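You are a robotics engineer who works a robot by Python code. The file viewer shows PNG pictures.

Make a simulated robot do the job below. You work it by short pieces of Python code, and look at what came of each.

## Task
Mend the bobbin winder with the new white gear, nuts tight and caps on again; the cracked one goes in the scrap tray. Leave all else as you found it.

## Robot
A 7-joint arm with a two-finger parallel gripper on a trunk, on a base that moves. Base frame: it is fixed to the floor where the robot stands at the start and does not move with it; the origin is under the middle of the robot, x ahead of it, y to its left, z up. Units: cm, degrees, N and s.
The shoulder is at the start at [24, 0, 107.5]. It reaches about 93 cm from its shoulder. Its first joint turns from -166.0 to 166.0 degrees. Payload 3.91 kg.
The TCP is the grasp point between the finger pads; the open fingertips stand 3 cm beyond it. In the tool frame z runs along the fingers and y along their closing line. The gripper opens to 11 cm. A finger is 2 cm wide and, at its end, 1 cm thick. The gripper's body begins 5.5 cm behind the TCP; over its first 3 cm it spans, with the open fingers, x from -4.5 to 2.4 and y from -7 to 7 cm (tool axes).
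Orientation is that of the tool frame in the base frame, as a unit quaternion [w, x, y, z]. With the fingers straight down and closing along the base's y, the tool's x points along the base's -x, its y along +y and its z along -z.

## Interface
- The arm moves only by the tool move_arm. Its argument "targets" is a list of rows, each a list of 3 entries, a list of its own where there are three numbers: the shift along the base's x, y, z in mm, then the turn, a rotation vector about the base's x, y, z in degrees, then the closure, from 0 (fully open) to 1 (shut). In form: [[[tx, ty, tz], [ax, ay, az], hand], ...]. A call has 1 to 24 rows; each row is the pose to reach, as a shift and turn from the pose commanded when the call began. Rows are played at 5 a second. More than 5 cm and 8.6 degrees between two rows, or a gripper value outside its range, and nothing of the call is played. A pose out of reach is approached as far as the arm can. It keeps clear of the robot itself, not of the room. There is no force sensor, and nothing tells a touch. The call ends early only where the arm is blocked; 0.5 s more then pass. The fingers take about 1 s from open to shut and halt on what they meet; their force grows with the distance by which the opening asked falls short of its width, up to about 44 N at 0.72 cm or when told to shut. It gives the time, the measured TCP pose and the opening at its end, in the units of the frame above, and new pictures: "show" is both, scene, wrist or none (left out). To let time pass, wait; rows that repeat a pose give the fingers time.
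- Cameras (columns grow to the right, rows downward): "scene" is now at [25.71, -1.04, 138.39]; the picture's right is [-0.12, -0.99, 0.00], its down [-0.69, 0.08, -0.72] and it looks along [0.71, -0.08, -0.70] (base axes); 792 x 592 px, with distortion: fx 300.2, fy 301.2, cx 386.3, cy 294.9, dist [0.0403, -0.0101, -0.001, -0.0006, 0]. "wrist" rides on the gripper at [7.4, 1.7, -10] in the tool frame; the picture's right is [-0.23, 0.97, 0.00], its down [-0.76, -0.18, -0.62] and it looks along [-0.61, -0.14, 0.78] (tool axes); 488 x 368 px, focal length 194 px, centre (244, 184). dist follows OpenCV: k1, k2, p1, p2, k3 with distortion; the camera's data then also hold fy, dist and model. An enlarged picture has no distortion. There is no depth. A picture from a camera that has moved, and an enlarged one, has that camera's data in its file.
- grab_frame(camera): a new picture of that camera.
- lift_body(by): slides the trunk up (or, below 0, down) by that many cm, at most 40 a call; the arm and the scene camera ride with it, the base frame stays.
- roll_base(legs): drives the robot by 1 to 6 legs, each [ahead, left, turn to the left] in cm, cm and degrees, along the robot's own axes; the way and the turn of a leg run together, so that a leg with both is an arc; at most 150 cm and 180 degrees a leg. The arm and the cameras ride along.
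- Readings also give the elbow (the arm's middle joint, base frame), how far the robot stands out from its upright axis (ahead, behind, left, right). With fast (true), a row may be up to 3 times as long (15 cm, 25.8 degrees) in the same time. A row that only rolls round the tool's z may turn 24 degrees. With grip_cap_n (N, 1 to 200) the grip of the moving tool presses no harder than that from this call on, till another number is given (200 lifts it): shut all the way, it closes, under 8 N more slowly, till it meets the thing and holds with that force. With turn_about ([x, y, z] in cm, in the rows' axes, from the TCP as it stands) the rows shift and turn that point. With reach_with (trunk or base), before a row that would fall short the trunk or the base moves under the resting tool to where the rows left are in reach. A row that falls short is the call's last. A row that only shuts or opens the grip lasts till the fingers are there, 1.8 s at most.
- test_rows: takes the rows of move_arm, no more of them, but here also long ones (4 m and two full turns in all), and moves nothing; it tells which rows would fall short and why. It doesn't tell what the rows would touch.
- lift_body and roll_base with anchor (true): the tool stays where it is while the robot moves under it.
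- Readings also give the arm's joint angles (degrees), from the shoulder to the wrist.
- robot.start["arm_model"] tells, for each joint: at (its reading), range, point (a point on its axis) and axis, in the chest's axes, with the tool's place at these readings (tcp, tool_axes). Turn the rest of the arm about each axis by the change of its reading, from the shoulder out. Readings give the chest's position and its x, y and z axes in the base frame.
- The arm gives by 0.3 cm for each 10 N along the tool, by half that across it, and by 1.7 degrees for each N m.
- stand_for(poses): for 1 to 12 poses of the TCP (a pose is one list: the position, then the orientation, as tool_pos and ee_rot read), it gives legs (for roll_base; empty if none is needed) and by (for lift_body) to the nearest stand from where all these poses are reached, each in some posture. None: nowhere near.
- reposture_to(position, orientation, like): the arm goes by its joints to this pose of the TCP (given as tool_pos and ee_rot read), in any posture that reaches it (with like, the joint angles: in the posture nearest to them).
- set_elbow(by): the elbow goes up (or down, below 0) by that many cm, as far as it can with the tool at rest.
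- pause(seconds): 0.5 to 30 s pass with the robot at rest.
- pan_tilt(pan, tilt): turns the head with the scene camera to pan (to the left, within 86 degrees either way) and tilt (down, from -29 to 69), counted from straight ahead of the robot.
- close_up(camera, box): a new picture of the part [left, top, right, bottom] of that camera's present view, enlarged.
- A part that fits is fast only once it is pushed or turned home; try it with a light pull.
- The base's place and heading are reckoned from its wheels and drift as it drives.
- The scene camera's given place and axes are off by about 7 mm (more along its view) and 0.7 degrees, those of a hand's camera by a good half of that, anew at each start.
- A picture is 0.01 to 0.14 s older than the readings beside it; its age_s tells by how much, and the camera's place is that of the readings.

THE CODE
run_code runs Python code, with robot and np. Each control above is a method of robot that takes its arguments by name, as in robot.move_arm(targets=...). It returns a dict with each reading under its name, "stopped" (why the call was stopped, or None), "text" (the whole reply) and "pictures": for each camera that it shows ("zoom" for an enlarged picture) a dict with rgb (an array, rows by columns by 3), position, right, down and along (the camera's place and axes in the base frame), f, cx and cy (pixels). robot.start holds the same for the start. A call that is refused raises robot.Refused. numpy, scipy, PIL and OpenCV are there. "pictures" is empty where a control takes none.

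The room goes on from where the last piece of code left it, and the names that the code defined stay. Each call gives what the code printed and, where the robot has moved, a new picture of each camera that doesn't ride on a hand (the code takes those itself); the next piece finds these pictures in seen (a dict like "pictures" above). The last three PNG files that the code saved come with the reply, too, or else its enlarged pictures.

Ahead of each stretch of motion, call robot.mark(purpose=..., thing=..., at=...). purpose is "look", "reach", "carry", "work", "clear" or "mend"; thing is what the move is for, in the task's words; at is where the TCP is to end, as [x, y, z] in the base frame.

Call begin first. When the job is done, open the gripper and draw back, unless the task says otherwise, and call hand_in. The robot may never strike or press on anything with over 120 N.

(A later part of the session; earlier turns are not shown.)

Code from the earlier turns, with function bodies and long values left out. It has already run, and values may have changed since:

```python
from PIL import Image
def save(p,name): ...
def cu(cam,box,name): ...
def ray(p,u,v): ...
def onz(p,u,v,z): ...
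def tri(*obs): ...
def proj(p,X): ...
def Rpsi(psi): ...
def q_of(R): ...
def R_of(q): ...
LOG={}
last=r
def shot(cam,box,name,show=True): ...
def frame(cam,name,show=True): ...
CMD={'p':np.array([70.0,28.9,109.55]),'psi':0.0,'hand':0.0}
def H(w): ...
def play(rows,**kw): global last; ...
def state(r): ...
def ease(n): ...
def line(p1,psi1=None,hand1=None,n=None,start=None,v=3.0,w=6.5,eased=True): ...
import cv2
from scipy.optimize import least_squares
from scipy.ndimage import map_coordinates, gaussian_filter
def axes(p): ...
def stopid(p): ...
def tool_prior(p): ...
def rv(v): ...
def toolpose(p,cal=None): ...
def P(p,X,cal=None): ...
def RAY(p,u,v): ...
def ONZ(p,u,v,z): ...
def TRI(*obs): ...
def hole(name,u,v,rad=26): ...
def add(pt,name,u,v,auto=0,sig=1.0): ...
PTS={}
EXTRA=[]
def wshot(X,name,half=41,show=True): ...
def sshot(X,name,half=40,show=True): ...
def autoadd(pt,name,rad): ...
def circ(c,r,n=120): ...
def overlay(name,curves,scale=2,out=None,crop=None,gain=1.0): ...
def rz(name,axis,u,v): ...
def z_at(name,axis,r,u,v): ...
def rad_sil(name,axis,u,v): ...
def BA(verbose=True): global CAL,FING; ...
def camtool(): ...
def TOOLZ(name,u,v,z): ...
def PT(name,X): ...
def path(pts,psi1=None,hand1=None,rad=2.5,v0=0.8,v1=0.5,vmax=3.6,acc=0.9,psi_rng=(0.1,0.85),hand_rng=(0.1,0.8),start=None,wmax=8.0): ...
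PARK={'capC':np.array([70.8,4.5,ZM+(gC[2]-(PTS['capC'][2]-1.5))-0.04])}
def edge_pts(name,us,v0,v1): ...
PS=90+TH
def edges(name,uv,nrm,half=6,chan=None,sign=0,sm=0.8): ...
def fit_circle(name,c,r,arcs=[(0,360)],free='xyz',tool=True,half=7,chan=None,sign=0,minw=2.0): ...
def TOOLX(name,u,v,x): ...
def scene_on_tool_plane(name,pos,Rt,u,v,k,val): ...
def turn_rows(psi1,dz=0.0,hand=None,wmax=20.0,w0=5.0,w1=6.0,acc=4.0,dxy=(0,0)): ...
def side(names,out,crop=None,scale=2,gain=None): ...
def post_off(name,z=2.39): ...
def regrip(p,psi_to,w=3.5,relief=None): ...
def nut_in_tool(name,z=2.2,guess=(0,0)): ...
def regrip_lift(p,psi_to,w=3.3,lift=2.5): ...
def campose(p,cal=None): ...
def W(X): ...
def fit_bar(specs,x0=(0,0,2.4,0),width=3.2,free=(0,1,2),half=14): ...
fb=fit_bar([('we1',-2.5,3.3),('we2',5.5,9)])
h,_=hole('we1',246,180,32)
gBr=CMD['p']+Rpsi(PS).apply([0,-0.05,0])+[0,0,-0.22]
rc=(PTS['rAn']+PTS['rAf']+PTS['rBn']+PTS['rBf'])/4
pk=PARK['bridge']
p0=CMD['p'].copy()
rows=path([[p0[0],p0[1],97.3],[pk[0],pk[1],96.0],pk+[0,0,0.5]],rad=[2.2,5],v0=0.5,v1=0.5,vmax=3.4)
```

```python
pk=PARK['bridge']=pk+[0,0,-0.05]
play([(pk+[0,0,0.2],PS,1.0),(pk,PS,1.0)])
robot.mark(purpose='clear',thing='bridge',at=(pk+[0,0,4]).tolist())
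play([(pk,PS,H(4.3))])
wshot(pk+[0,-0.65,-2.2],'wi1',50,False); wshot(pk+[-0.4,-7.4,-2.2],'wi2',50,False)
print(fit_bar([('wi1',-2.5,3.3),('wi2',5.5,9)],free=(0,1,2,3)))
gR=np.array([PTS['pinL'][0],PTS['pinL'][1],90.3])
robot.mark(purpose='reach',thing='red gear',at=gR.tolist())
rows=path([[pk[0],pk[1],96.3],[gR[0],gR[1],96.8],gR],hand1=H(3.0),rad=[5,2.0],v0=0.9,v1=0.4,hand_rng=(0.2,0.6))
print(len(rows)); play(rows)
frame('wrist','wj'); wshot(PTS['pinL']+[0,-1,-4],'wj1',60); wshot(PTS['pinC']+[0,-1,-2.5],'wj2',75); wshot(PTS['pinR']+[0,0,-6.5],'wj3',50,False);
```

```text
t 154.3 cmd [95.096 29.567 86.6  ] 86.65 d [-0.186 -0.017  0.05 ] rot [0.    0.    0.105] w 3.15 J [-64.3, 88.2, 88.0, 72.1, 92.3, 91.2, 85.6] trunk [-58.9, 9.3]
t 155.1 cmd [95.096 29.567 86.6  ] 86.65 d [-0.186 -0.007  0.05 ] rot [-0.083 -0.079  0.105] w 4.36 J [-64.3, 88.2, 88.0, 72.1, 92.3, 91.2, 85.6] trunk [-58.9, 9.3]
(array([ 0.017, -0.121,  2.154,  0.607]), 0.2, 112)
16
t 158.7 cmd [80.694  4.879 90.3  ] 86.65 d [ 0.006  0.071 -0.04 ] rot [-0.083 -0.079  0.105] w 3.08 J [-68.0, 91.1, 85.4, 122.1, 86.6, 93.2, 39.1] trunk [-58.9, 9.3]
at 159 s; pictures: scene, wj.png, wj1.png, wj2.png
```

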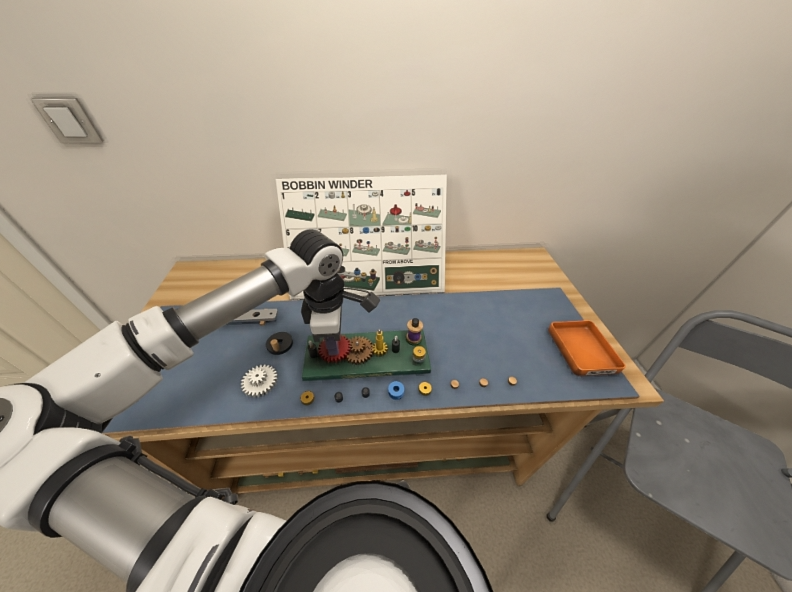

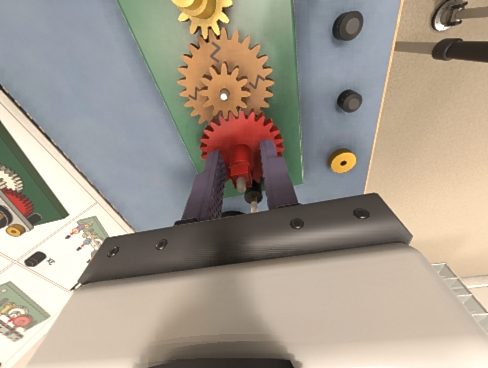

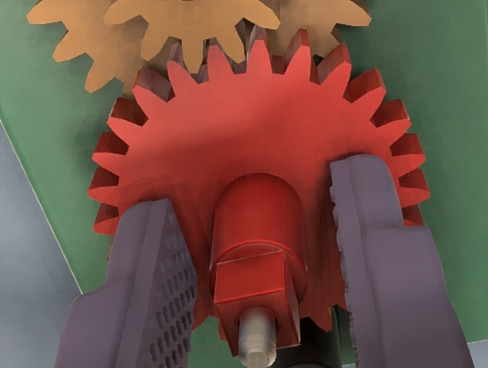

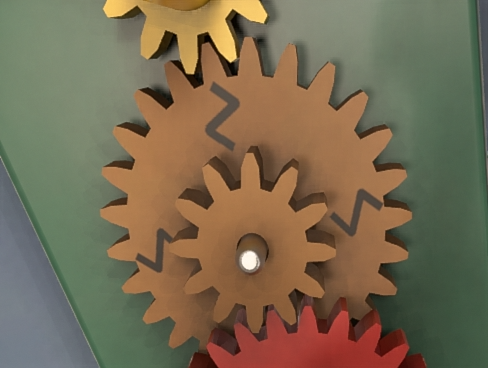

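```python
MOD=0.24
def gear_outline(N,bl=0.05,m=MOD,npt=7,add_=1.0,ded=1.2):
    rp=N*m/2; rb=rp*np.cos(np.radians(20)); ra=rp+add_*m; rf=rp-ded*m
    inv=lambda r:(lambda a:np.tan(a)-a)(np.arccos(np.minimum(1,rb/r)))
    rr=np.linspace(rf+0.05,ra-0.02,npt); ha=(np.pi*m/2-bl)/(2*rp)+inv(np.array(rp))-inv(rr)
    out=[];nr=[]
    for k in range(N):
        a=2*np.pi*k/N
        for sg in(-1,1):
            q=np.c_[rr*np.cos(a+sg*ha),rr*np.sin(a+sg*ha)]; t=np.gradient(q,axis=0); n=np.c_[-t[:,1],t[:,0]]*sg; out.append(q); nr.append(n/np.linalg.norm(n,axis=1)[:,None])
        for r,b in((ra,a),(rf,a+np.pi/N)):
            out.append([[r*np.cos(b),r*np.sin(b)]]); nr.append([[np.cos(b),np.sin(b)]])
    return np.vstack(out),np.vstack(nr)
def gear_pts(N,x,bl=0.05):
    q,n=gear_outline(N,bl); a=np.radians(x[3]); Rm=np.array([[np.cos(a),-np.sin(a)],[np.sin(a),np.cos(a)]])
    q=q@Rm.T; n=n@Rm.T
    return np.c_[q+x[:2],np.full(len(q),x[2])],np.c_[n,np.zeros(len(n))]
def fit_gear(names,N,x0,free=(0,1,2,3),tool=False,mask=None,bl=0.05,search=True,half=4):
    names=[names] if isinstance(names,str) else names
    x=np.array(x0,float); pr=lambda nm,X:(PT(nm,X) if tool else P(LOG[nm],X))
    def vis(nm,X,uv):
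        h,w=LOG[nm]['rgb'].shape[:2]; ok=(uv[:,0]>6)&(uv[:,0]<w-6)&(uv[:,1]>6)&(uv[:,1]<h-6)
        return ok&mask(nm,X,uv) if mask else ok
    if search:
        best=[]; G={}
        for nm in names:
            im=LOG[nm]['rgb'].astype(float); G[nm]=np.sqrt(np.sqrt(sum(gaussian_filter(im[...,k],1.5,order=o)**2 for k in range(3) for o in((0,1),(1,0)))))
        for ph in x[3]+np.arange(-180/N,180/N,0.4):
            X,n=gear_pts(N,[x[0],x[1],x[2],ph],bl); sc=0
            for nm in names:
                uv=pr(nm,X); ok=vis(nm,X,uv); sc+=map_coordinates(G[nm],[uv[ok,1]-.5,uv[ok,0]-.5],order=1).mean()
            best.append((sc,ph))
        x[3]=max(best)[1]
    for h in(half,3,2):
        D=[]; X,n=gear_pts(N,x,bl)
        for nm in names:
            uv=pr(nm,X); tg=pr(nm,X+0.01*np.c_[-n[:,1],n[:,0],0*n[:,0]])-uv; nn=np.c_[tg[:,1],-tg[:,0]]; nn/=np.linalg.norm(nn,axis=1)[:,None]
            ok=vis(nm,X,uv); e,w=edges(nm,uv[ok],nn[ok],h); i=np.nonzero(ok)[0][w>2]; D.append((nm,i,e[w>2],nn[i]))
        def res(y):
            z=x.copy(); z[list(free)]=y; X,_=gear_pts(N,z,bl)
            return np.concatenate([((pr(nm,X[i])-e)*nn).sum(1) for nm,i,e,nn in D])
        r=least_squares(res,x[list(free)],loss='cauchy',f_scale=0.7); x[list(free)]=r.x
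    return x,round(float(np.median(np.abs(r.fun))),2),len(r.fun)
# tie this stop to the known points
add('pinR','sh2',596,127,sig=1.4); add('pinL','sh2',153,150,sig=1.4); add('pinCt','sh2',386,242,sig=1.2); add('postR','sh2',753,190,sig=1.4)
add('pinCt','wj2',249,261,sig=1.0); add('pinL','wj1',256,359,sig=2)
add('postR','sd2',554,222,sig=1.4);add('pinR','sd2',389,155,sig=1.4);add('pinC','sd2',168,274,26); add('pinL','sd1',442,179,sig=1.4); add('postL','sd1',228,268,sig=1.4);add('pinC','sd1',688,274,26)
wshot([70.83,2,84.4],'wj4',60); wshot(PTS['nutL']+[0,-1,0],'wj5',41)
for n in('pkB','pkC'): print(n,P(LOG['wj4'],PTS[n]))
print(P(LOG['wj5'],PTS['nutL']),P(LOG['wj5'],PTS['pinL']))
```

```text
pinC sd2 (168, 274) -> (168.3, 274.9) (28.1, 35.0)
pinC sd1 (688, 274) -> (688.1, 274.9) (28.0, 34.7)
pkB [235.001  -3.058]
pkC [237.704 317.538]
[260.587 231.48 ] [182.034  92.273]
at 159 s; pictures: wj4.png, wj5.png
```

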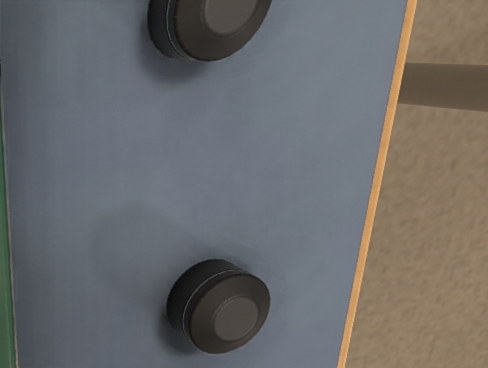

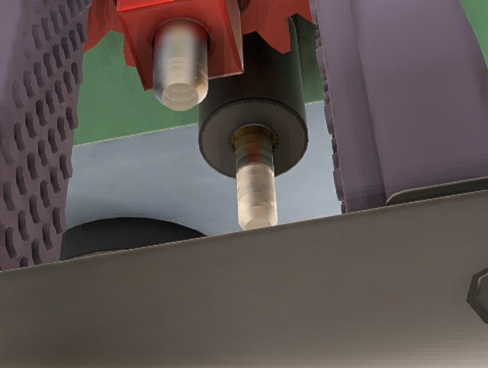

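```python
add('pkC','wj4',236,319,sig=1.5); add('pinL','wj5',181,96,sig=1.5); add('postL','wj5',259,226,sig=2)
EXTRA.append(lambda p:(p['pinCt'][:2]-p['pinC'][:2])/0.04); EXTRA.append(lambda p:(p['postL'][:2]-p['nutL'][:2])/0.01); EXTRA.append(lambda p:(p['postR'][:2]-p['nutR'][:2])/0.01); EXTRA.append(lambda p:(p['postR'][2]-p['postL'][2])/0.02)
PTS['postR']=PTS['nutR']-[0,0,0.1]; PTS['postL']=PTS['nutL']-[0,0,0.1]; PTS['pinCt']=PTS['pinC']-[0,0,0.1]
BA()
c=PTS['pinCt']
G={}
G['oldS']=fit_gear(['wj2','sh2'],12,[c[0],c[1],86.7,0],half=6); print('old small',G['oldS'])
G['oldB']=fit_gear(['wj2','sh2'],28,[c[0],c[1],85.3,0],half=6,mask=lambda nm,X,uv:X[:,1]<c[1]+1.3); print('old big',G['oldB'])
c2=PTS['pinL']; G['red']=fit_gear(['wj1','sh2'],28,[c2[0],c2[1],86.5,0],half=6,mask=lambda nm,X,uv:(X[:,1]<c2[1]-1.0) if nm=='wj1' else X[:,0]<c2[0]+2); print('red',G['red'])
c3=PTS['pinR']; G['yel']=fit_gear(['wj2','sh2'],12,[c3[0],c3[1],85.3,0],half=6,mask=lambda nm,X,uv:(X[:,0]<c3[0]+0.9)|(nm=='wj2')); print('yellow',G['yel'])
cur=[gear_pts(12,G['oldS'][0])[0],gear_pts(28,G['oldB'][0])[0],gear_pts(28,G['red'][0])[0],gear_pts(12,G['yel'][0])[0]]
overlay('wj2',cur,2,'o1.png'); overlay('sh2',cur,2,'o2.png',crop=(0,130,700,480));
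```

```text
cost 32.6460332180608 w [ 0.356  0.236 -0.709 -0.388  0.137  0.279] +- [0.042 0.024 0.077 0.076 0.113 0.099] 
s [-1.019 -0.043  0.637 -0.105 -0.643 -0.454] 
fing [0.96  0.086 3.013]
stop -153.6 [-0.002 -0.003  0.002 -0.004  0.001 -0.002]
stop -144.3 [-0.004 -0.007  0.001 -0.009 -0.002 -0.001]
stop 25.0 [ 0.039  0.023  0.034 -0.     0.003  0.007]
stop 34.3 [ 0.012 -0.055  0.007 -0.005  0.015  0.026]
stop 158.7 [-0.023 -0.01  -0.006  0.003 -0.     0.001]
capB [80.091 -4.704 92.286] +- [0.04  0.03  0.083]
capC [80.659  4.879 92.29 ] +- [0.041 0.024 0.085]
capS [ 82.39  -12.759  90.861] +- [0.046 0.04  0.085]
nutL [80.964  9.682 89.155] +- [0.032 0.024 0.076]
nutR [79.927 -8.199 89.15 ] +- [0.034 0.03  0.076]
nutT [ 76.567 -12.614  87.74 ] +- [0.039 0.037 0.079]
pinC [80.406  0.093 87.961] +- [0.028 0.021 0.076]
pinCt [80.405  0.092 87.884] +- [0.036 0.029 0.1  ]
pinL [80.688  4.88  91.538] +- [0.032 0.023 0.079]
pinR [80.13  -4.715 91.537] +- [0.033 0.027 0.077]
pkB [71.138 -0.866 84.388] +- [0.036 0.035 0.087]
pkC [70.832  4.491 84.375] +- [0.035 0.032 0.085]
postL [80.964  9.68  89.035] +- [0.033 0.026 0.08 ]
postR [79.928 -8.198 89.037] +- [0.035 0.031 0.08 ]
puck1 [ 70.779 -19.046  83.58 ] +- [0.057 0.072 0.107]
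rAb [92.139 22.729 82.975] +- [0.26  0.175 0.312]
rAf [97.182 22.461 83.616] +- [0.421 0.234 0.419]
rAn [92.137 22.655 83.676] +- [0.257 0.172 0.303]
rBf [98.037 36.472 83.606] +- [0.213 0.206 0.206]
rBn [93.089 36.713 83.545] +- [0.158 0.175 0.176]
white [76.743 20.575 85.183] +- [0.047 0.034 0.085]
old small (array([ 80.303,   0.046,  86.888, -13.19 ]), 0.85, 172)
old big (array([80.504,  0.091, 85.127,  2.783]), 0.8, 244)
red (array([80.675,  4.78 , 86.625, -4.722]), 0.92, 268)
yellow (array([ 80.174,  -4.636,  85.28 , -11.85 ]), 0.88, 105)
at 159 s; pictures: o1.png, o2.png
```

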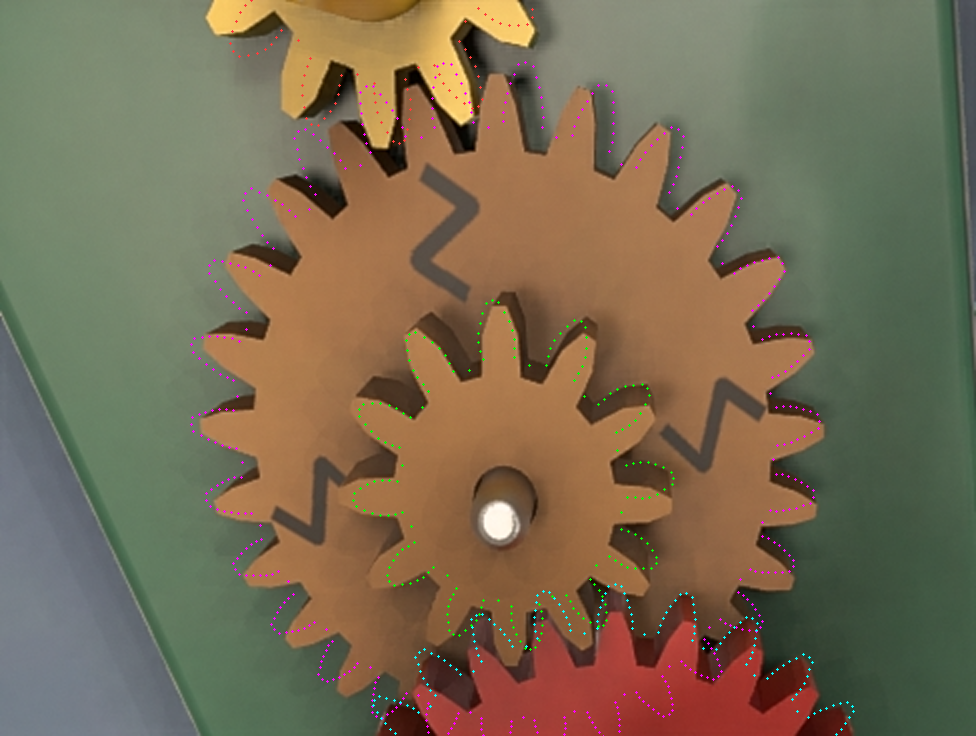

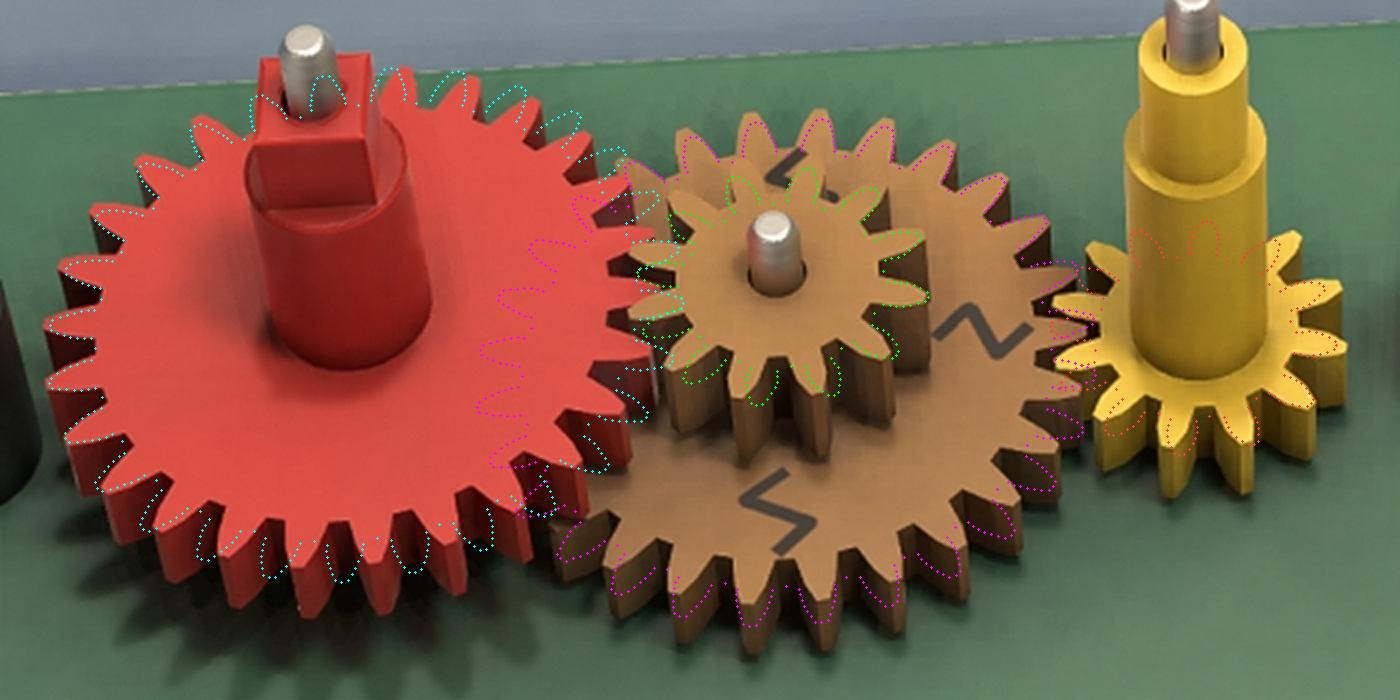

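```python
_go=gear_outline
def gear_outline(N,bl=0.05): return _go(N,bl,m=0.25)
NB=26
G['oldS']=fit_gear(['wj2','sh2'],12,[c[0],c[1],86.85,0],half=5); print('old small',G['oldS'])
G['oldB']=fit_gear(['wj2','sh2'],NB,[c[0],c[1],85.4,0],half=5,mask=lambda nm,X,uv:X[:,1]<c[1]+1.3); print('old big',G['oldB'])
G['red']=fit_gear(['wj1','sh2'],NB,[c2[0],c2[1],86.65,0],half=5,mask=lambda nm,X,uv:(X[:,1]<c2[1]-1.0) if nm=='wj1' else X[:,0]<c2[0]+2); print('red',G['red'])
G['yel']=fit_gear(['wj2','sh2'],12,[c3[0],c3[1],85.4,0],half=5,mask=lambda nm,X,uv:(X[:,0]<c3[0]+0.9)|(nm=='wj2')); print('yellow',G['yel'])
cur=[gear_pts(12,G['oldS'][0])[0],gear_pts(NB,G['oldB'][0])[0],gear_pts(NB,G['red'][0])[0],gear_pts(12,G['yel'][0])[0]]
overlay('wj2',cur,2,'o1.png'); overlay('sh2',cur,2,'o2.png',crop=(0,130,700,480));
cw=PTS['white']
G['wS']=fit_gear(['wB4','sA3','wA2'],12,[cw[0],cw[1],85.18,0],half=4); G['wB']=fit_gear(['wB4','sA3','wA2'],NB,[cw[0],cw[1],83.75,0],half=5); print(G['wS'],G['wB'])
overlay('wB4',[gear_pts(12,G['wS'][0])[0],gear_pts(NB,G['wB'][0])[0]],2,'o3.png');
```

```text
old small (array([80.404,  0.106, 86.971, 11.709]), 0.49, 353)
old big (array([80.401,  0.109, 85.572,  3.593]), 0.47, 496)
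red (array([80.688,  4.927, 86.768,  3.61 ]), 0.25, 437)
yellow (array([80.132, -4.681, 85.554, 12.029]), 0.54, 187)
(array([76.743, 20.575, 85.181, 11.729]), 0.26, 551) (array([76.746, 20.575, 83.781,  3.639]), 0.25, 1214)
at 159 s; pictures: o1.png, o2.png, o3.png
```

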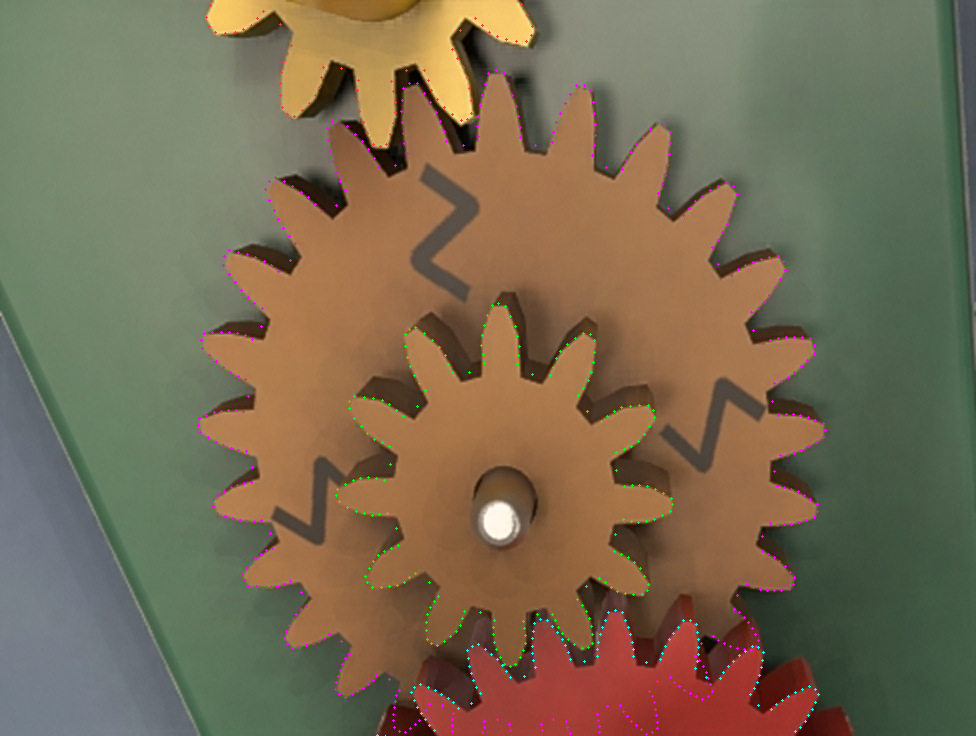

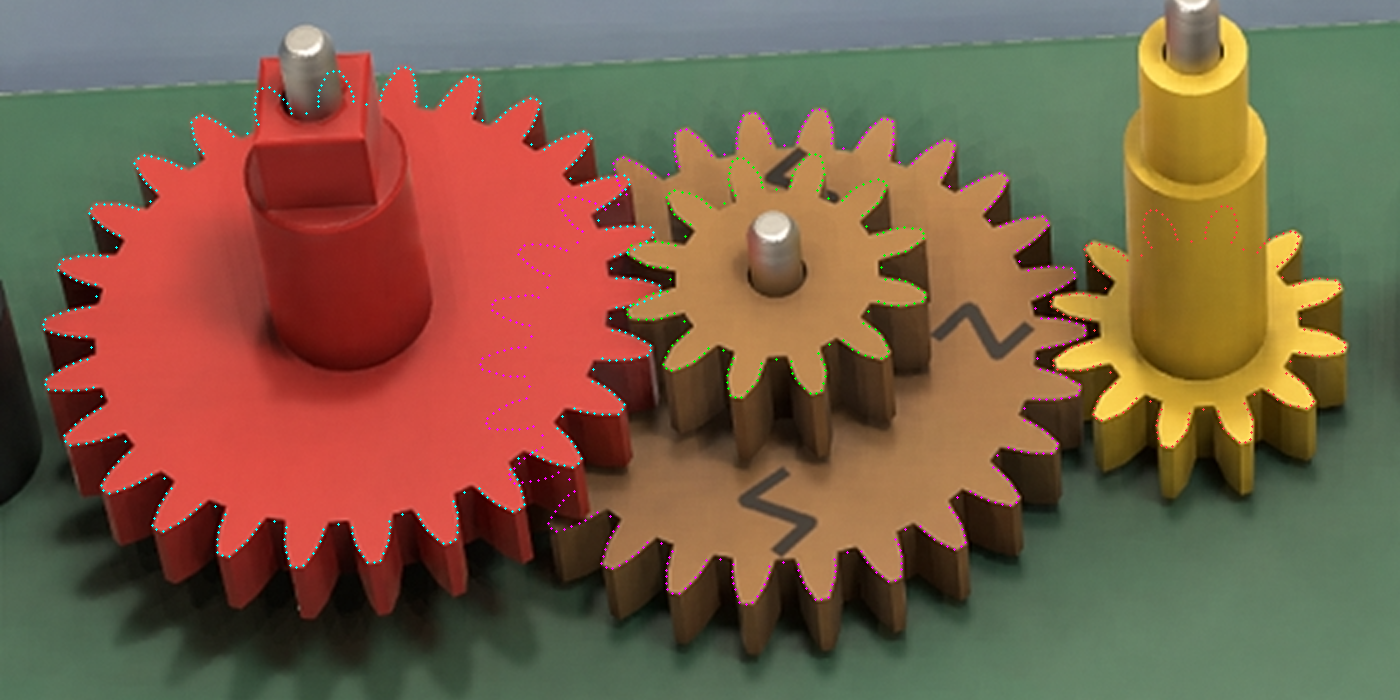

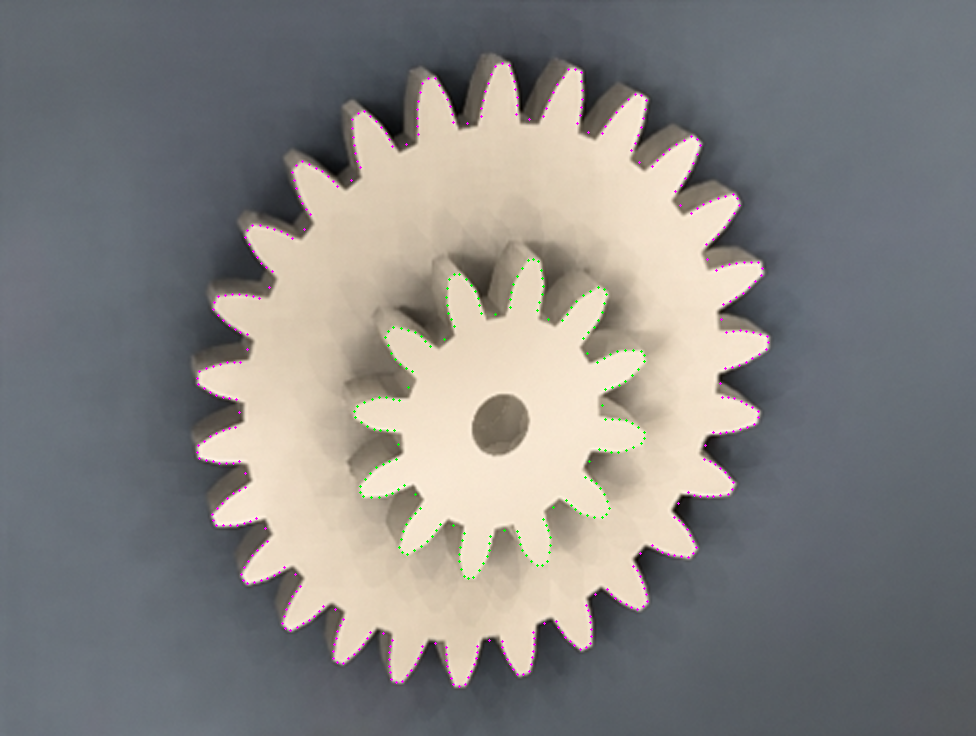

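```python
def in_tool(name,X):
    pos,Rt=toolpose(LOG[name]); return Rt.T@(np.array(X)-pos)
t=in_tool('wj1',[G['red'][0][0],G['red'][0][1]-0.02,88.3]); print(t)
gR=CMD['p']+Rpsi(PS).apply([t[0],t[1],0])
robot.mark(purpose='work',thing='red gear',at=(gR+[0,0,6.6]).tolist())
play([(gR,PS,H(2.3)),(gR,PS,1.0)],grip_cap_n=20)
redmask=lambda nm,X,uv:X[:,0]>1.0
wshot(PTS['pinL']+[0,-1,-4],'wk1',60,False)
def tool_phase(ph,psi): # base phase -> tool-frame phase
    v=Rpsi(psi).inv().apply([np.cos(np.radians(ph)),np.sin(np.radians(ph)),0]); return np.degrees(np.arctan2(v[1],v[0]))
def base_phase(ph,name):
    v=toolpose(LOG[name])[1]@[np.cos(np.radians(ph)),np.sin(np.radians(ph)),0]; return np.degrees(np.arctan2(v[1],v[0]))
print(fit_gear('wk1',NB,[0,0,3.5,0],tool=True,mask=redmask,half=5),tool_phase(3.61,PS)%(360/NB))
play([(gR+[0,0,dz],PS,1.0) for dz in(0.25,0.6,1.1,1.8,2.7,3.7,4.7,5.7,6.6)])
wshot(PTS['pinL']+[0,-1,2.6],'wk2',60); print(fit_gear('wk2',NB,[0,0,3.5,0],tool=True,mask=redmask,half=5)); sshot(PTS['pinL']+[0,-1,-2],'sk2',45);
```

```text
[-0.002 -0.035  1.971]
t 160.4 cmd [80.728  4.879 90.3  ] 86.65 d [-0.018  0.061 -0.03 ] rot [-0.079  0.083  0.105] w 1.72 J [-68.0, 91.1, 85.4, 122.1, 86.6, 93.2, 39.1] trunk [-58.9, 9.3]
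(array([-0.022, -0.005,  3.488,  0.067]), 0.22, 156) 13.813789679988716
t 162.6 cmd [80.728  4.879 96.9  ] 86.65 d [-0.048 -0.099  0.25 ] rot [-0.079  0.083  0.105] w 1.72 J [-67.3, 96.0, 77.2, 120.0, 78.3, 97.9, 39.2] trunk [-58.9, 9.3]
(array([-0.024, -0.004,  3.493,  0.05 ]), 0.24, 156)
at 163 s; pictures: scene, wk2.png, sk2.png
```

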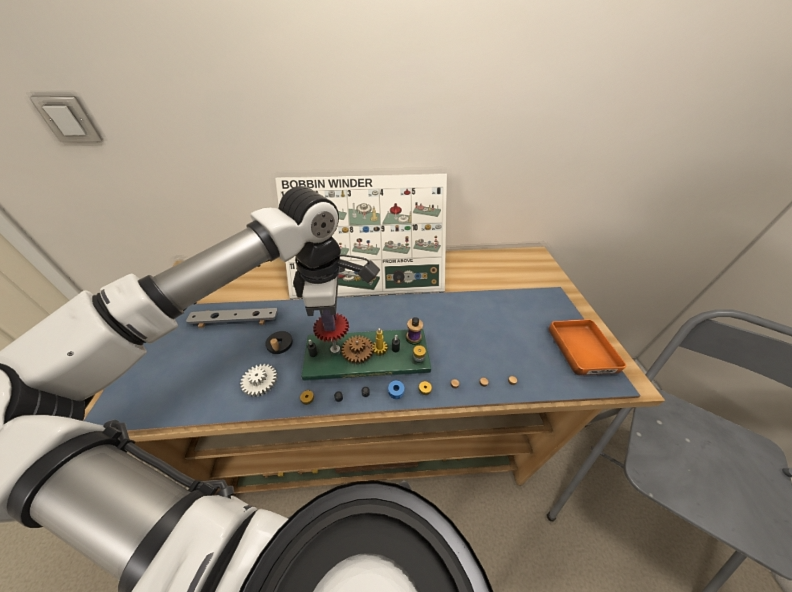

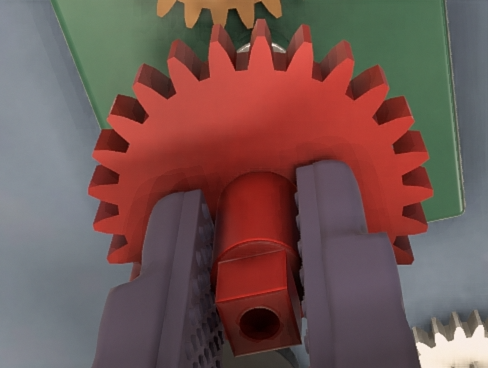

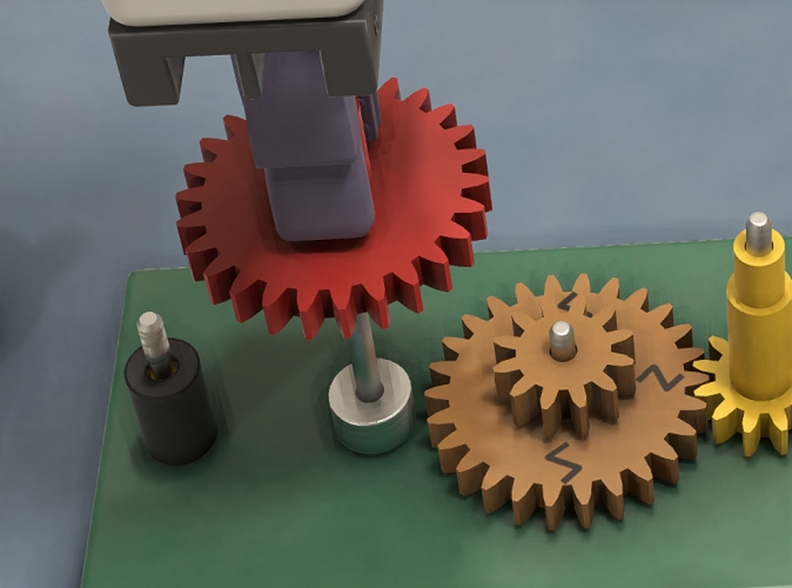

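```python
def settle_down(pk,tol=0.1):
    dz=last['tool_pos'][2]-pk[2]
    if dz>tol: play([(CMD['p']-[0,0,dz],CMD['psi'],CMD['hand'])])
PARK['red']=np.array([91.0,5.0,87.25]); pk=PARK['red']
robot.mark(purpose='carry',thing='red gear',at=pk.tolist())
play(path([[pk[0],pk[1],97.2],pk],rad=[4],v0=1.0,v1=0.3,vmax=3.0)); settle_down(pk)
robot.mark(purpose='clear',thing='red gear',at=(pk+[0,0,5]).tolist())
play([(CMD['p'],PS,H(3.0))])
wshot(pk+[0,-1,-3],'wl1',60,False); G['redpark']=fit_gear('wl1',NB,[0,0,3.5,0],tool=True,mask=redmask,half=5); print(G['redpark'])
gO=np.array([G['oldS'][0][0],G['oldS'][0][1],88.8])
robot.mark(purpose='reach',thing='cracked gear',at=gO.tolist())
rows=path([[pk[0],pk[1],96.0],[gO[0],gO[1],96.0],gO],hand1=H(4.6),rad=[3.5,2.5],v0=0.9,v1=0.4,hand_rng=(0.25,0.6))
print(len(rows)); play(rows)
wshot(PTS['pinC']+[0,-0.5,-1.5],'wm1',62)
print(fit_gear('wm1',12,[0,0,1.85,15],tool=True,half=6)); print(fit_gear('wm1',NB,[0,0,3.25,0],tool=True,mask=lambda nm,X,uv:X[:,0]>1.2,half=6))
```

```text
t 165.1 cmd [91.    5.   87.25] 86.65 d [-0.03 -0.01  0.1 ] rot [-0.083 -0.079  0.105] w 1.72 J [-56.2, 88.9, 88.8, 101.1, 90.8, 91.3, 48.5] trunk [-58.9, 9.3]
t 165.8 cmd [91.    5.   87.25] 86.65 d [-0.02  0.    0.1 ] rot [-0.083 -0.079  0.105] w 3.03 J [-56.2, 88.9, 88.8, 101.1, 90.8, 91.3, 48.4] trunk [-58.9, 9.3]
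(array([-0.019, -0.001,  3.486,  0.058]), 0.22, 158)
11
t 168.6 cmd [80.404  0.106 88.8  ] 86.65 d [-0.054  0.194  0.01 ] rot [ 0.     0.    -0.057] w 4.63 J [-62.1, 90.6, 87.5, 123.4, 88.3, 91.8, 32.1] trunk [-58.9, 9.3]
(array([ 0.076,  0.035,  1.8  , 11.931]), 0.66, 91)
(array([ 0.041,  0.107,  3.147, -3.127]), 0.55, 90)
at 169 s; pictures: scene, wm1.png
```

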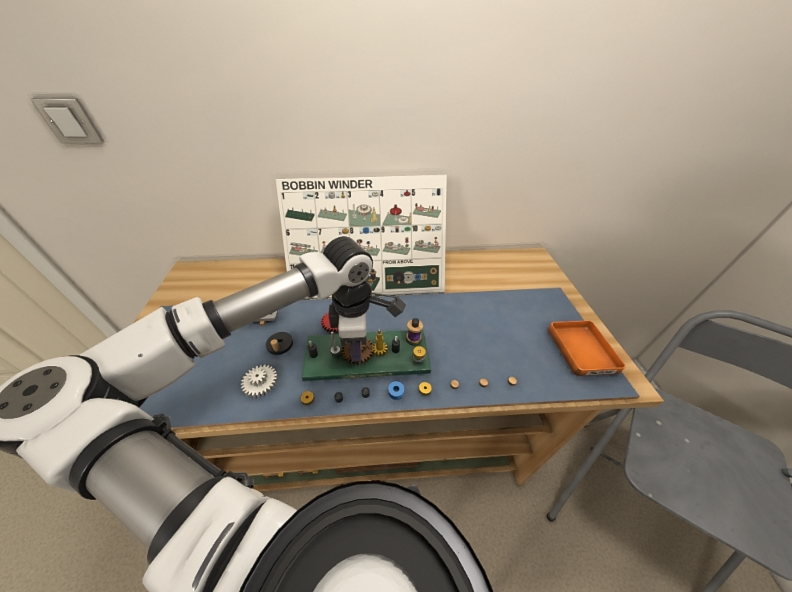

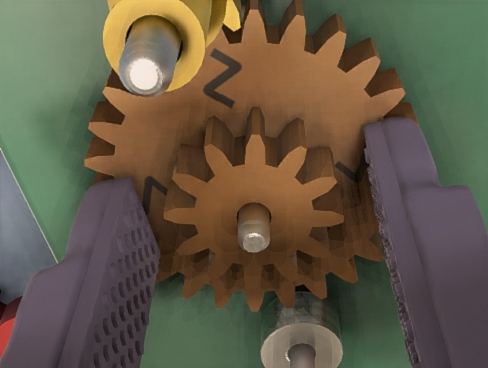

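```python
t=TOOLZ('wm1',254,242,0.92); print(t)
a=fit_gear('wm1',12,[t[0],t[1],1.85,15],tool=True,half=4); b=fit_gear('wm1',NB,[t[0],t[1],3.25,0],tool=True,mask=lambda nm,X,uv:(X[:,0]>0.5)&(uv[:,0]>235),half=4); print(a,b)
def overlay_t(name,curves,out,scale=2,gain=1.0):
    p=LOG[name]; im=cv2.resize(np.clip(p['rgb']*float(gain),0,255).astype(np.uint8),None,fx=scale,fy=scale,interpolation=cv2.INTER_CUBIC)
    cols=[(0,255,0),(255,0,255),(0,255,255),(255,60,60)]
    for i,cv in enumerate(curves):
        for q in PT(name,cv)*scale-.5: cv2.circle(im,(int(round(q[0])),int(round(q[1]))),1,cols[i%4],-1)
    Image.fromarray(im).save(out)
overlay_t('wm1',[gear_pts(12,a[0])[0],gear_pts(NB,b[0])[0]],'o1.png')
```

```text
[0.179 0.01  0.92 ]
(array([ 0.158,  0.001,  1.803, 15.026]), 0.26, 168) (array([ 0.162,  0.003,  3.185, -0.046]), 0.22, 80)
at 169 s; pictures: o1.png
```

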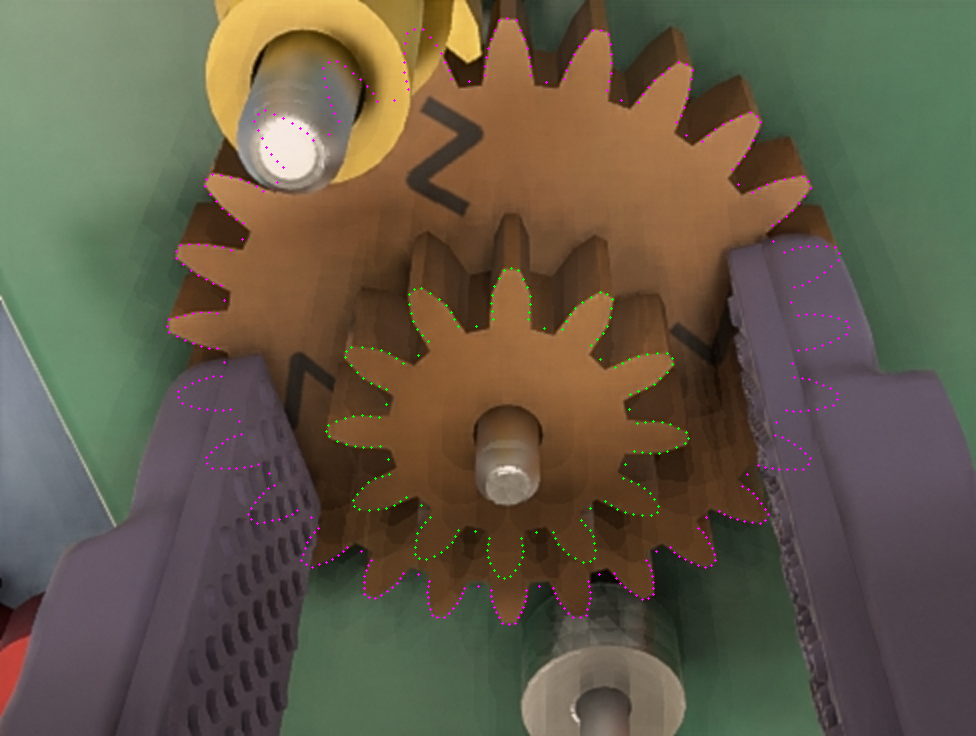

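```python
gO=CMD['p']+Rpsi(PS).apply([0.15,0,0])
robot.mark(purpose='work',thing='cracked gear',at=(gO+[0,0,4.2]).tolist())
play([(gO,PS,H(4.0)),(gO,PS,1.0)],grip_cap_n=18)
wshot(PTS['pinC']+[0,-0.5,-1.5],'wn1',62,False); print(fit_gear('wn1',12,[0,0,1.8,15],tool=True,half=5))
play([(gO+[0,0,dz],PS,1.0) for dz in(0.25,0.6,1.1,1.8,2.6,3.4,4.2)])
sshot(PTS['pinC']+[0,-1,-1],'sn2',45); sshot([75,-48,84],'sn3',50); wshot(PTS['pinC']+[0,-0.5,2.5],'wn2',62)
```

```text
t 170.0 cmd [80.396 -0.044 88.8  ] 86.65 d [-0.036  0.054  0.02 ] rot [ 0.079 -0.083 -0.057] w 3.3 J [-61.7, 90.6, 87.5, 123.4, 88.2, 91.8, 31.6] trunk [-58.9, 9.3]
(array([-0.083, -0.009,  1.799, 15.007]), 0.41, 165)
t 171.8 cmd [80.396 -0.044 93.   ] 86.65 d [-0.136 -0.026  0.21 ] rot [ 0.     0.    -0.057] w 3.29 J [-61.4, 93.7, 82.2, 122.7, 82.7, 94.6, 31.5] trunk [-58.9, 9.3]
at 172 s; pictures: scene, sn2.png, sn3.png, wn2.png
```

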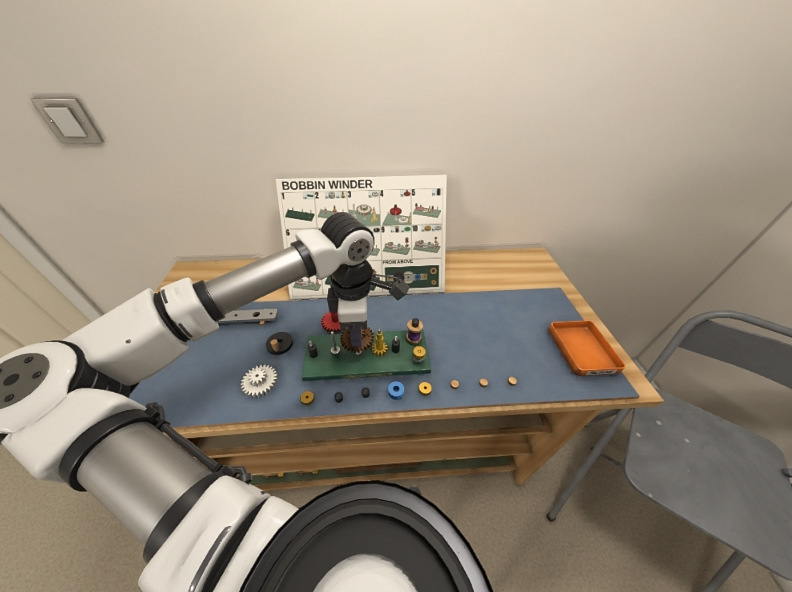

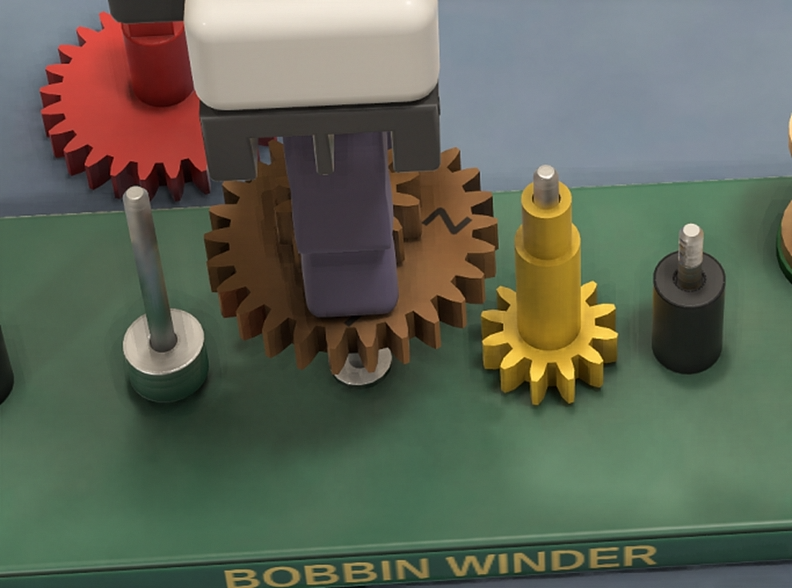

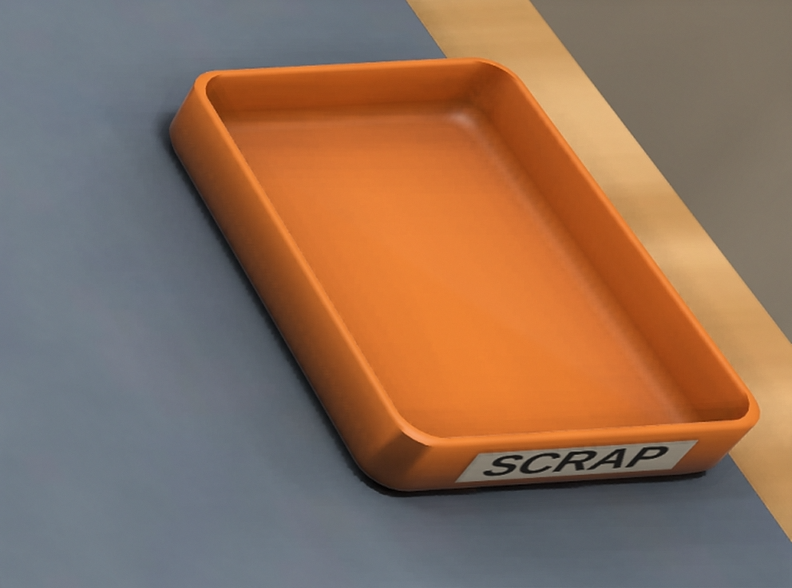

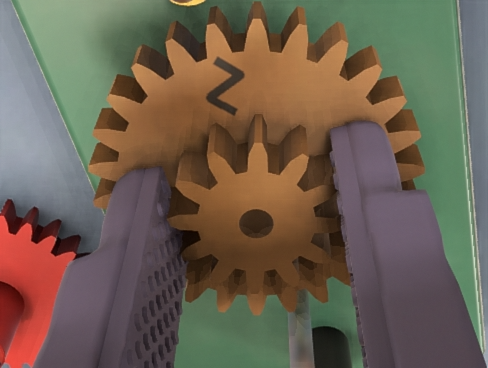

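```python
print('near bottom',ONZ('sn3',550,483,82.95),'left bottom',ONZ('sn3',265,318,82.95))
for z in(84.9,85.4,85.9):
    cs=[ONZ('sn3',u,v,z) for u,v in[(187,73),(508,56),(780,420),(408,448)]]; print(z,[c_[:2].round(1).tolist() for c_ in cs],np.mean(cs,0))
```

```text
near bottom [ 69.463 -49.399  82.95 ] left bottom [ 75.44  -44.678  82.95 ]
84.9 [[82.9, -45.6], [82.3, -55.7], [69.5, -55.0], [69.9, -44.7]] [ 76.145 -50.226  84.9  ]
85.4 [[82.5, -45.2], [81.9, -55.2], [69.2, -54.5], [69.6, -44.3]] [ 75.819 -49.773  85.4  ]
85.9 [[82.1, -44.8], [81.6, -54.6], [68.9, -54.0], [69.4, -43.9]] [ 75.492 -49.32   85.9  ]
at 172 s; pictures: none, as the robot has not moved
```

```python
pk=np.array([76.1,-50.1,87.3])
robot.mark(purpose='carry',thing='cracked gear',at=pk.tolist())
p0=CMD['p'].copy()
rows=path([[p0[0],p0[1],99.0],[pk[0],pk[1]+2,97.5],pk+[0,0,2.6]],rad=[2.2,9],v0=1.2,v1=0.8,vmax=4.6)
print(len(rows)); play(rows)
frame('wrist','wo'); sshot([75,-48,84],'so1',50); sshot(PTS['pinC']+[0,0,-2],'so2',42);
```

```text
18
t 175.8 cmd [ 76.1 -50.1  89.9] 86.65 d [-0.28 -0.06  0.05] rot [ 0.079 -0.083 -0.057] w 3.29 J [17.6, 97.2, 94.9, 73.9, 81.8, 87.5, 2.3] trunk [-58.9, 9.3]
at 176 s; pictures: scene, wo.png, so1.png, so2.png
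```

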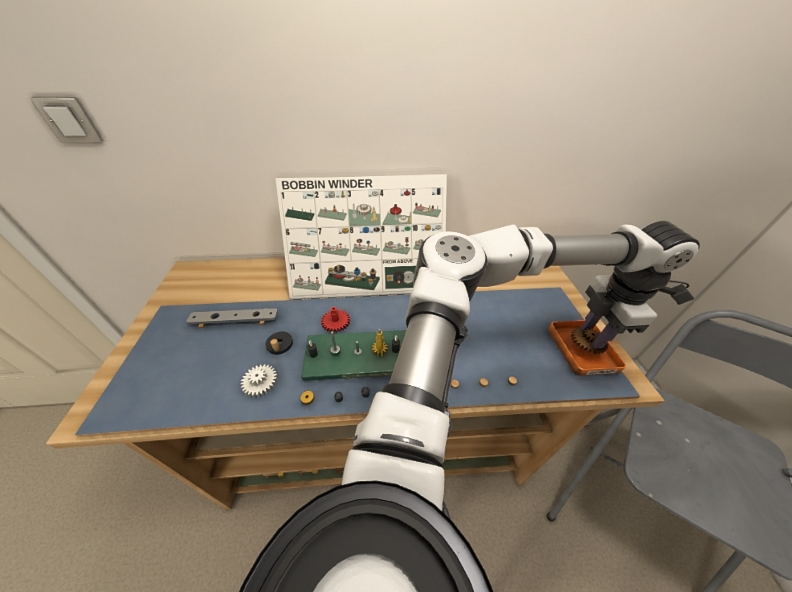

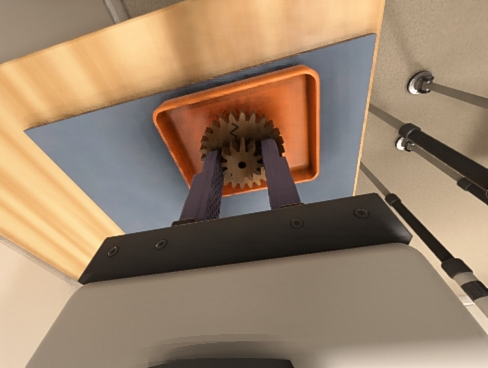

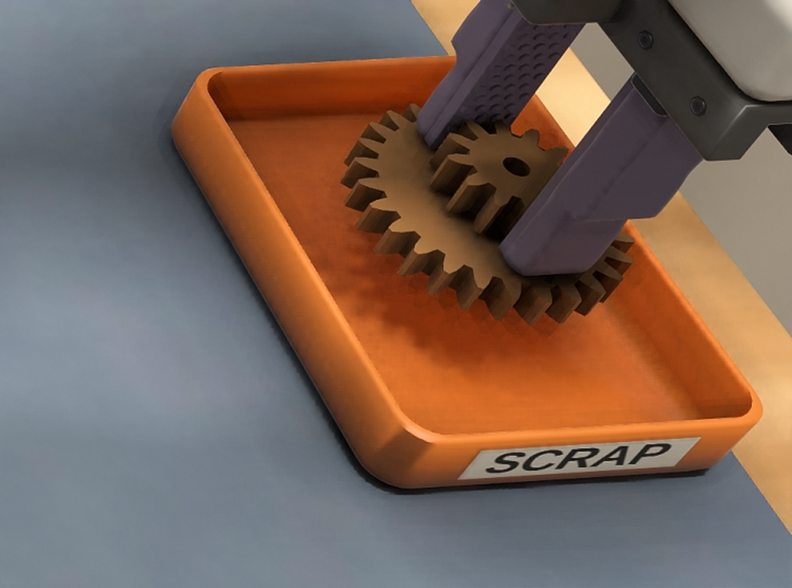

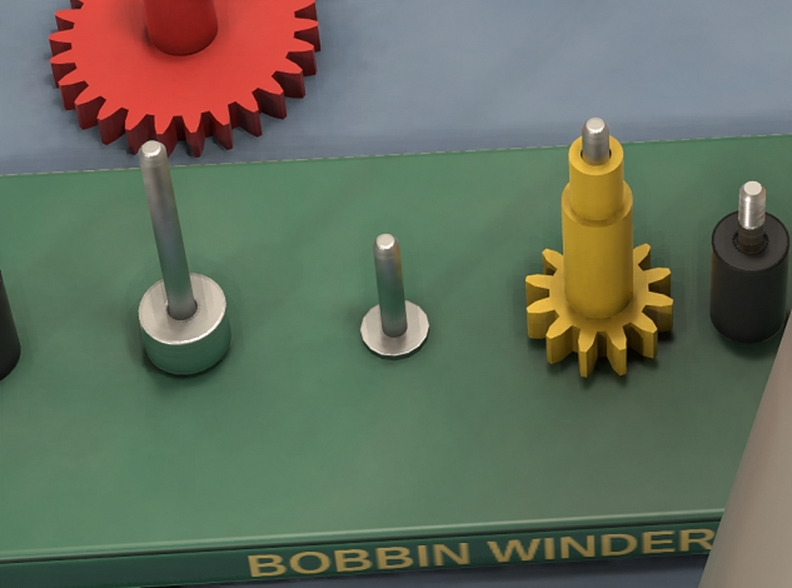

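```python
for uv in[(236,84),(240,192),(316,130),(172,152)]: print(TOOLZ('wo',*uv,89.95-84.95))
print('pinion',fit_gear('so2',12,[c3[0],c3[1],85.56,12],free=(0,1,3),half=5,mask=lambda nm,X,uv:(X[:,0]<c3[0]+0.9)))
```

```text
[4.876 0.737 5.   ]
[-5.329 -1.542  5.   ]
[-0.131  6.428  5.   ]
[ 0.811 -6.387  5.   ]
pinion (array([80.132, -4.686, 85.56 , 11.624]), 0.28, 129)
at 176 s; pictures: none, as the robot has not moved
```

```python
pk=np.array([76.25,-49.95,87.25])
play(line(pk,n=4)); settle_down(pk)
robot.mark(purpose='clear',thing='cracked gear',at=(pk+[0,0,5]).tolist())
play([(CMD['p'],PS,H(4.5))])
wshot(pk+[0,-0.5,-2],'wp1',62); print(fit_gear('wp1',12,[-0.08,0,1.8,15],tool=True,half=5))
gW=np.array([G['wS'][0][0],G['wS'][0][1],86.98])
robot.mark(purpose='reach',thing='new white gear',at=gW.tolist())
rows=path([[pk[0],pk[1],98.0],[gW[0],gW[1],98.0],gW],hand1=H(4.7),rad=[7,6],v0=1.0,v1=0.4,vmax=4.8,acc=1.1)
print(len(rows)); play(rows)
wshot(PTS['white']+[0,-0.5,-0.6],'wq1',62); sshot([75,-48,84],'sq1',50)
h,_=hole('wq1',*PT('wq1',[0,0,1.8])[0],30); t=TOOLZ('wq1',*h,1.8); print(t)
a=fit_gear('wq1',12,[t[0],t[1],1.8,15],tool=True,half=4); b=fit_gear('wq1',NB,[t[0],t[1],3.2,0],tool=True,mask=lambda nm,X,uv:(X[:,0]>1.4),half=4); print(a,b)
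```

```text
t 177.0 cmd [ 76.25 -49.95  87.25] 86.65 d [-0.1   0.03  0.21] rot [ 0.074 -0.245 -0.057] w 3.29 J [17.2, 95.3, 96.3, 74.3, 83.3, 85.5, 2.3] trunk [-58.9, 9.3]
t 177.3 cmd [ 76.25 -49.95  87.04] 86.65 d [-0.11  0.03  0.42] rot [ 0.074 -0.245 -0.057] w 3.29 J [17.2, 95.3, 96.4, 74.4, 83.4, 85.4, 2.3] trunk [-58.9, 9.3]
t 178.3 cmd [ 76.25 -49.95  87.04] 86.65 d [-0.01  0.    0.22] rot [0.    0.    0.105] w 4.48 J [17.2, 95.2, 96.3, 74.3, 83.3, 85.3, 2.5] trunk [-58.9, 9.3]
(array([ 0.101,  0.049,  1.557, 24.544]), 0.75, 100)
23
t 183.4 cmd [76.743 20.575 86.98 ] 86.65 d [-0.223 -0.005  0.27 ] rot [ 0.074 -0.245 -0.057] w 4.6 J [-89.7, 90.8, 89.9, 120.5, 89.5, 89.6, 62.6] trunk [-58.9, 9.3]
[ 0.048 -0.107  1.8  ]
(array([ 0.021, -0.113,  1.84 , 14.979]), 0.29, 176) (array([ 0.024, -0.113,  3.235,  0.013]), 0.21, 135)
at 183 s; pictures: scene, wp1.png, wq1.png, sq1.png
```

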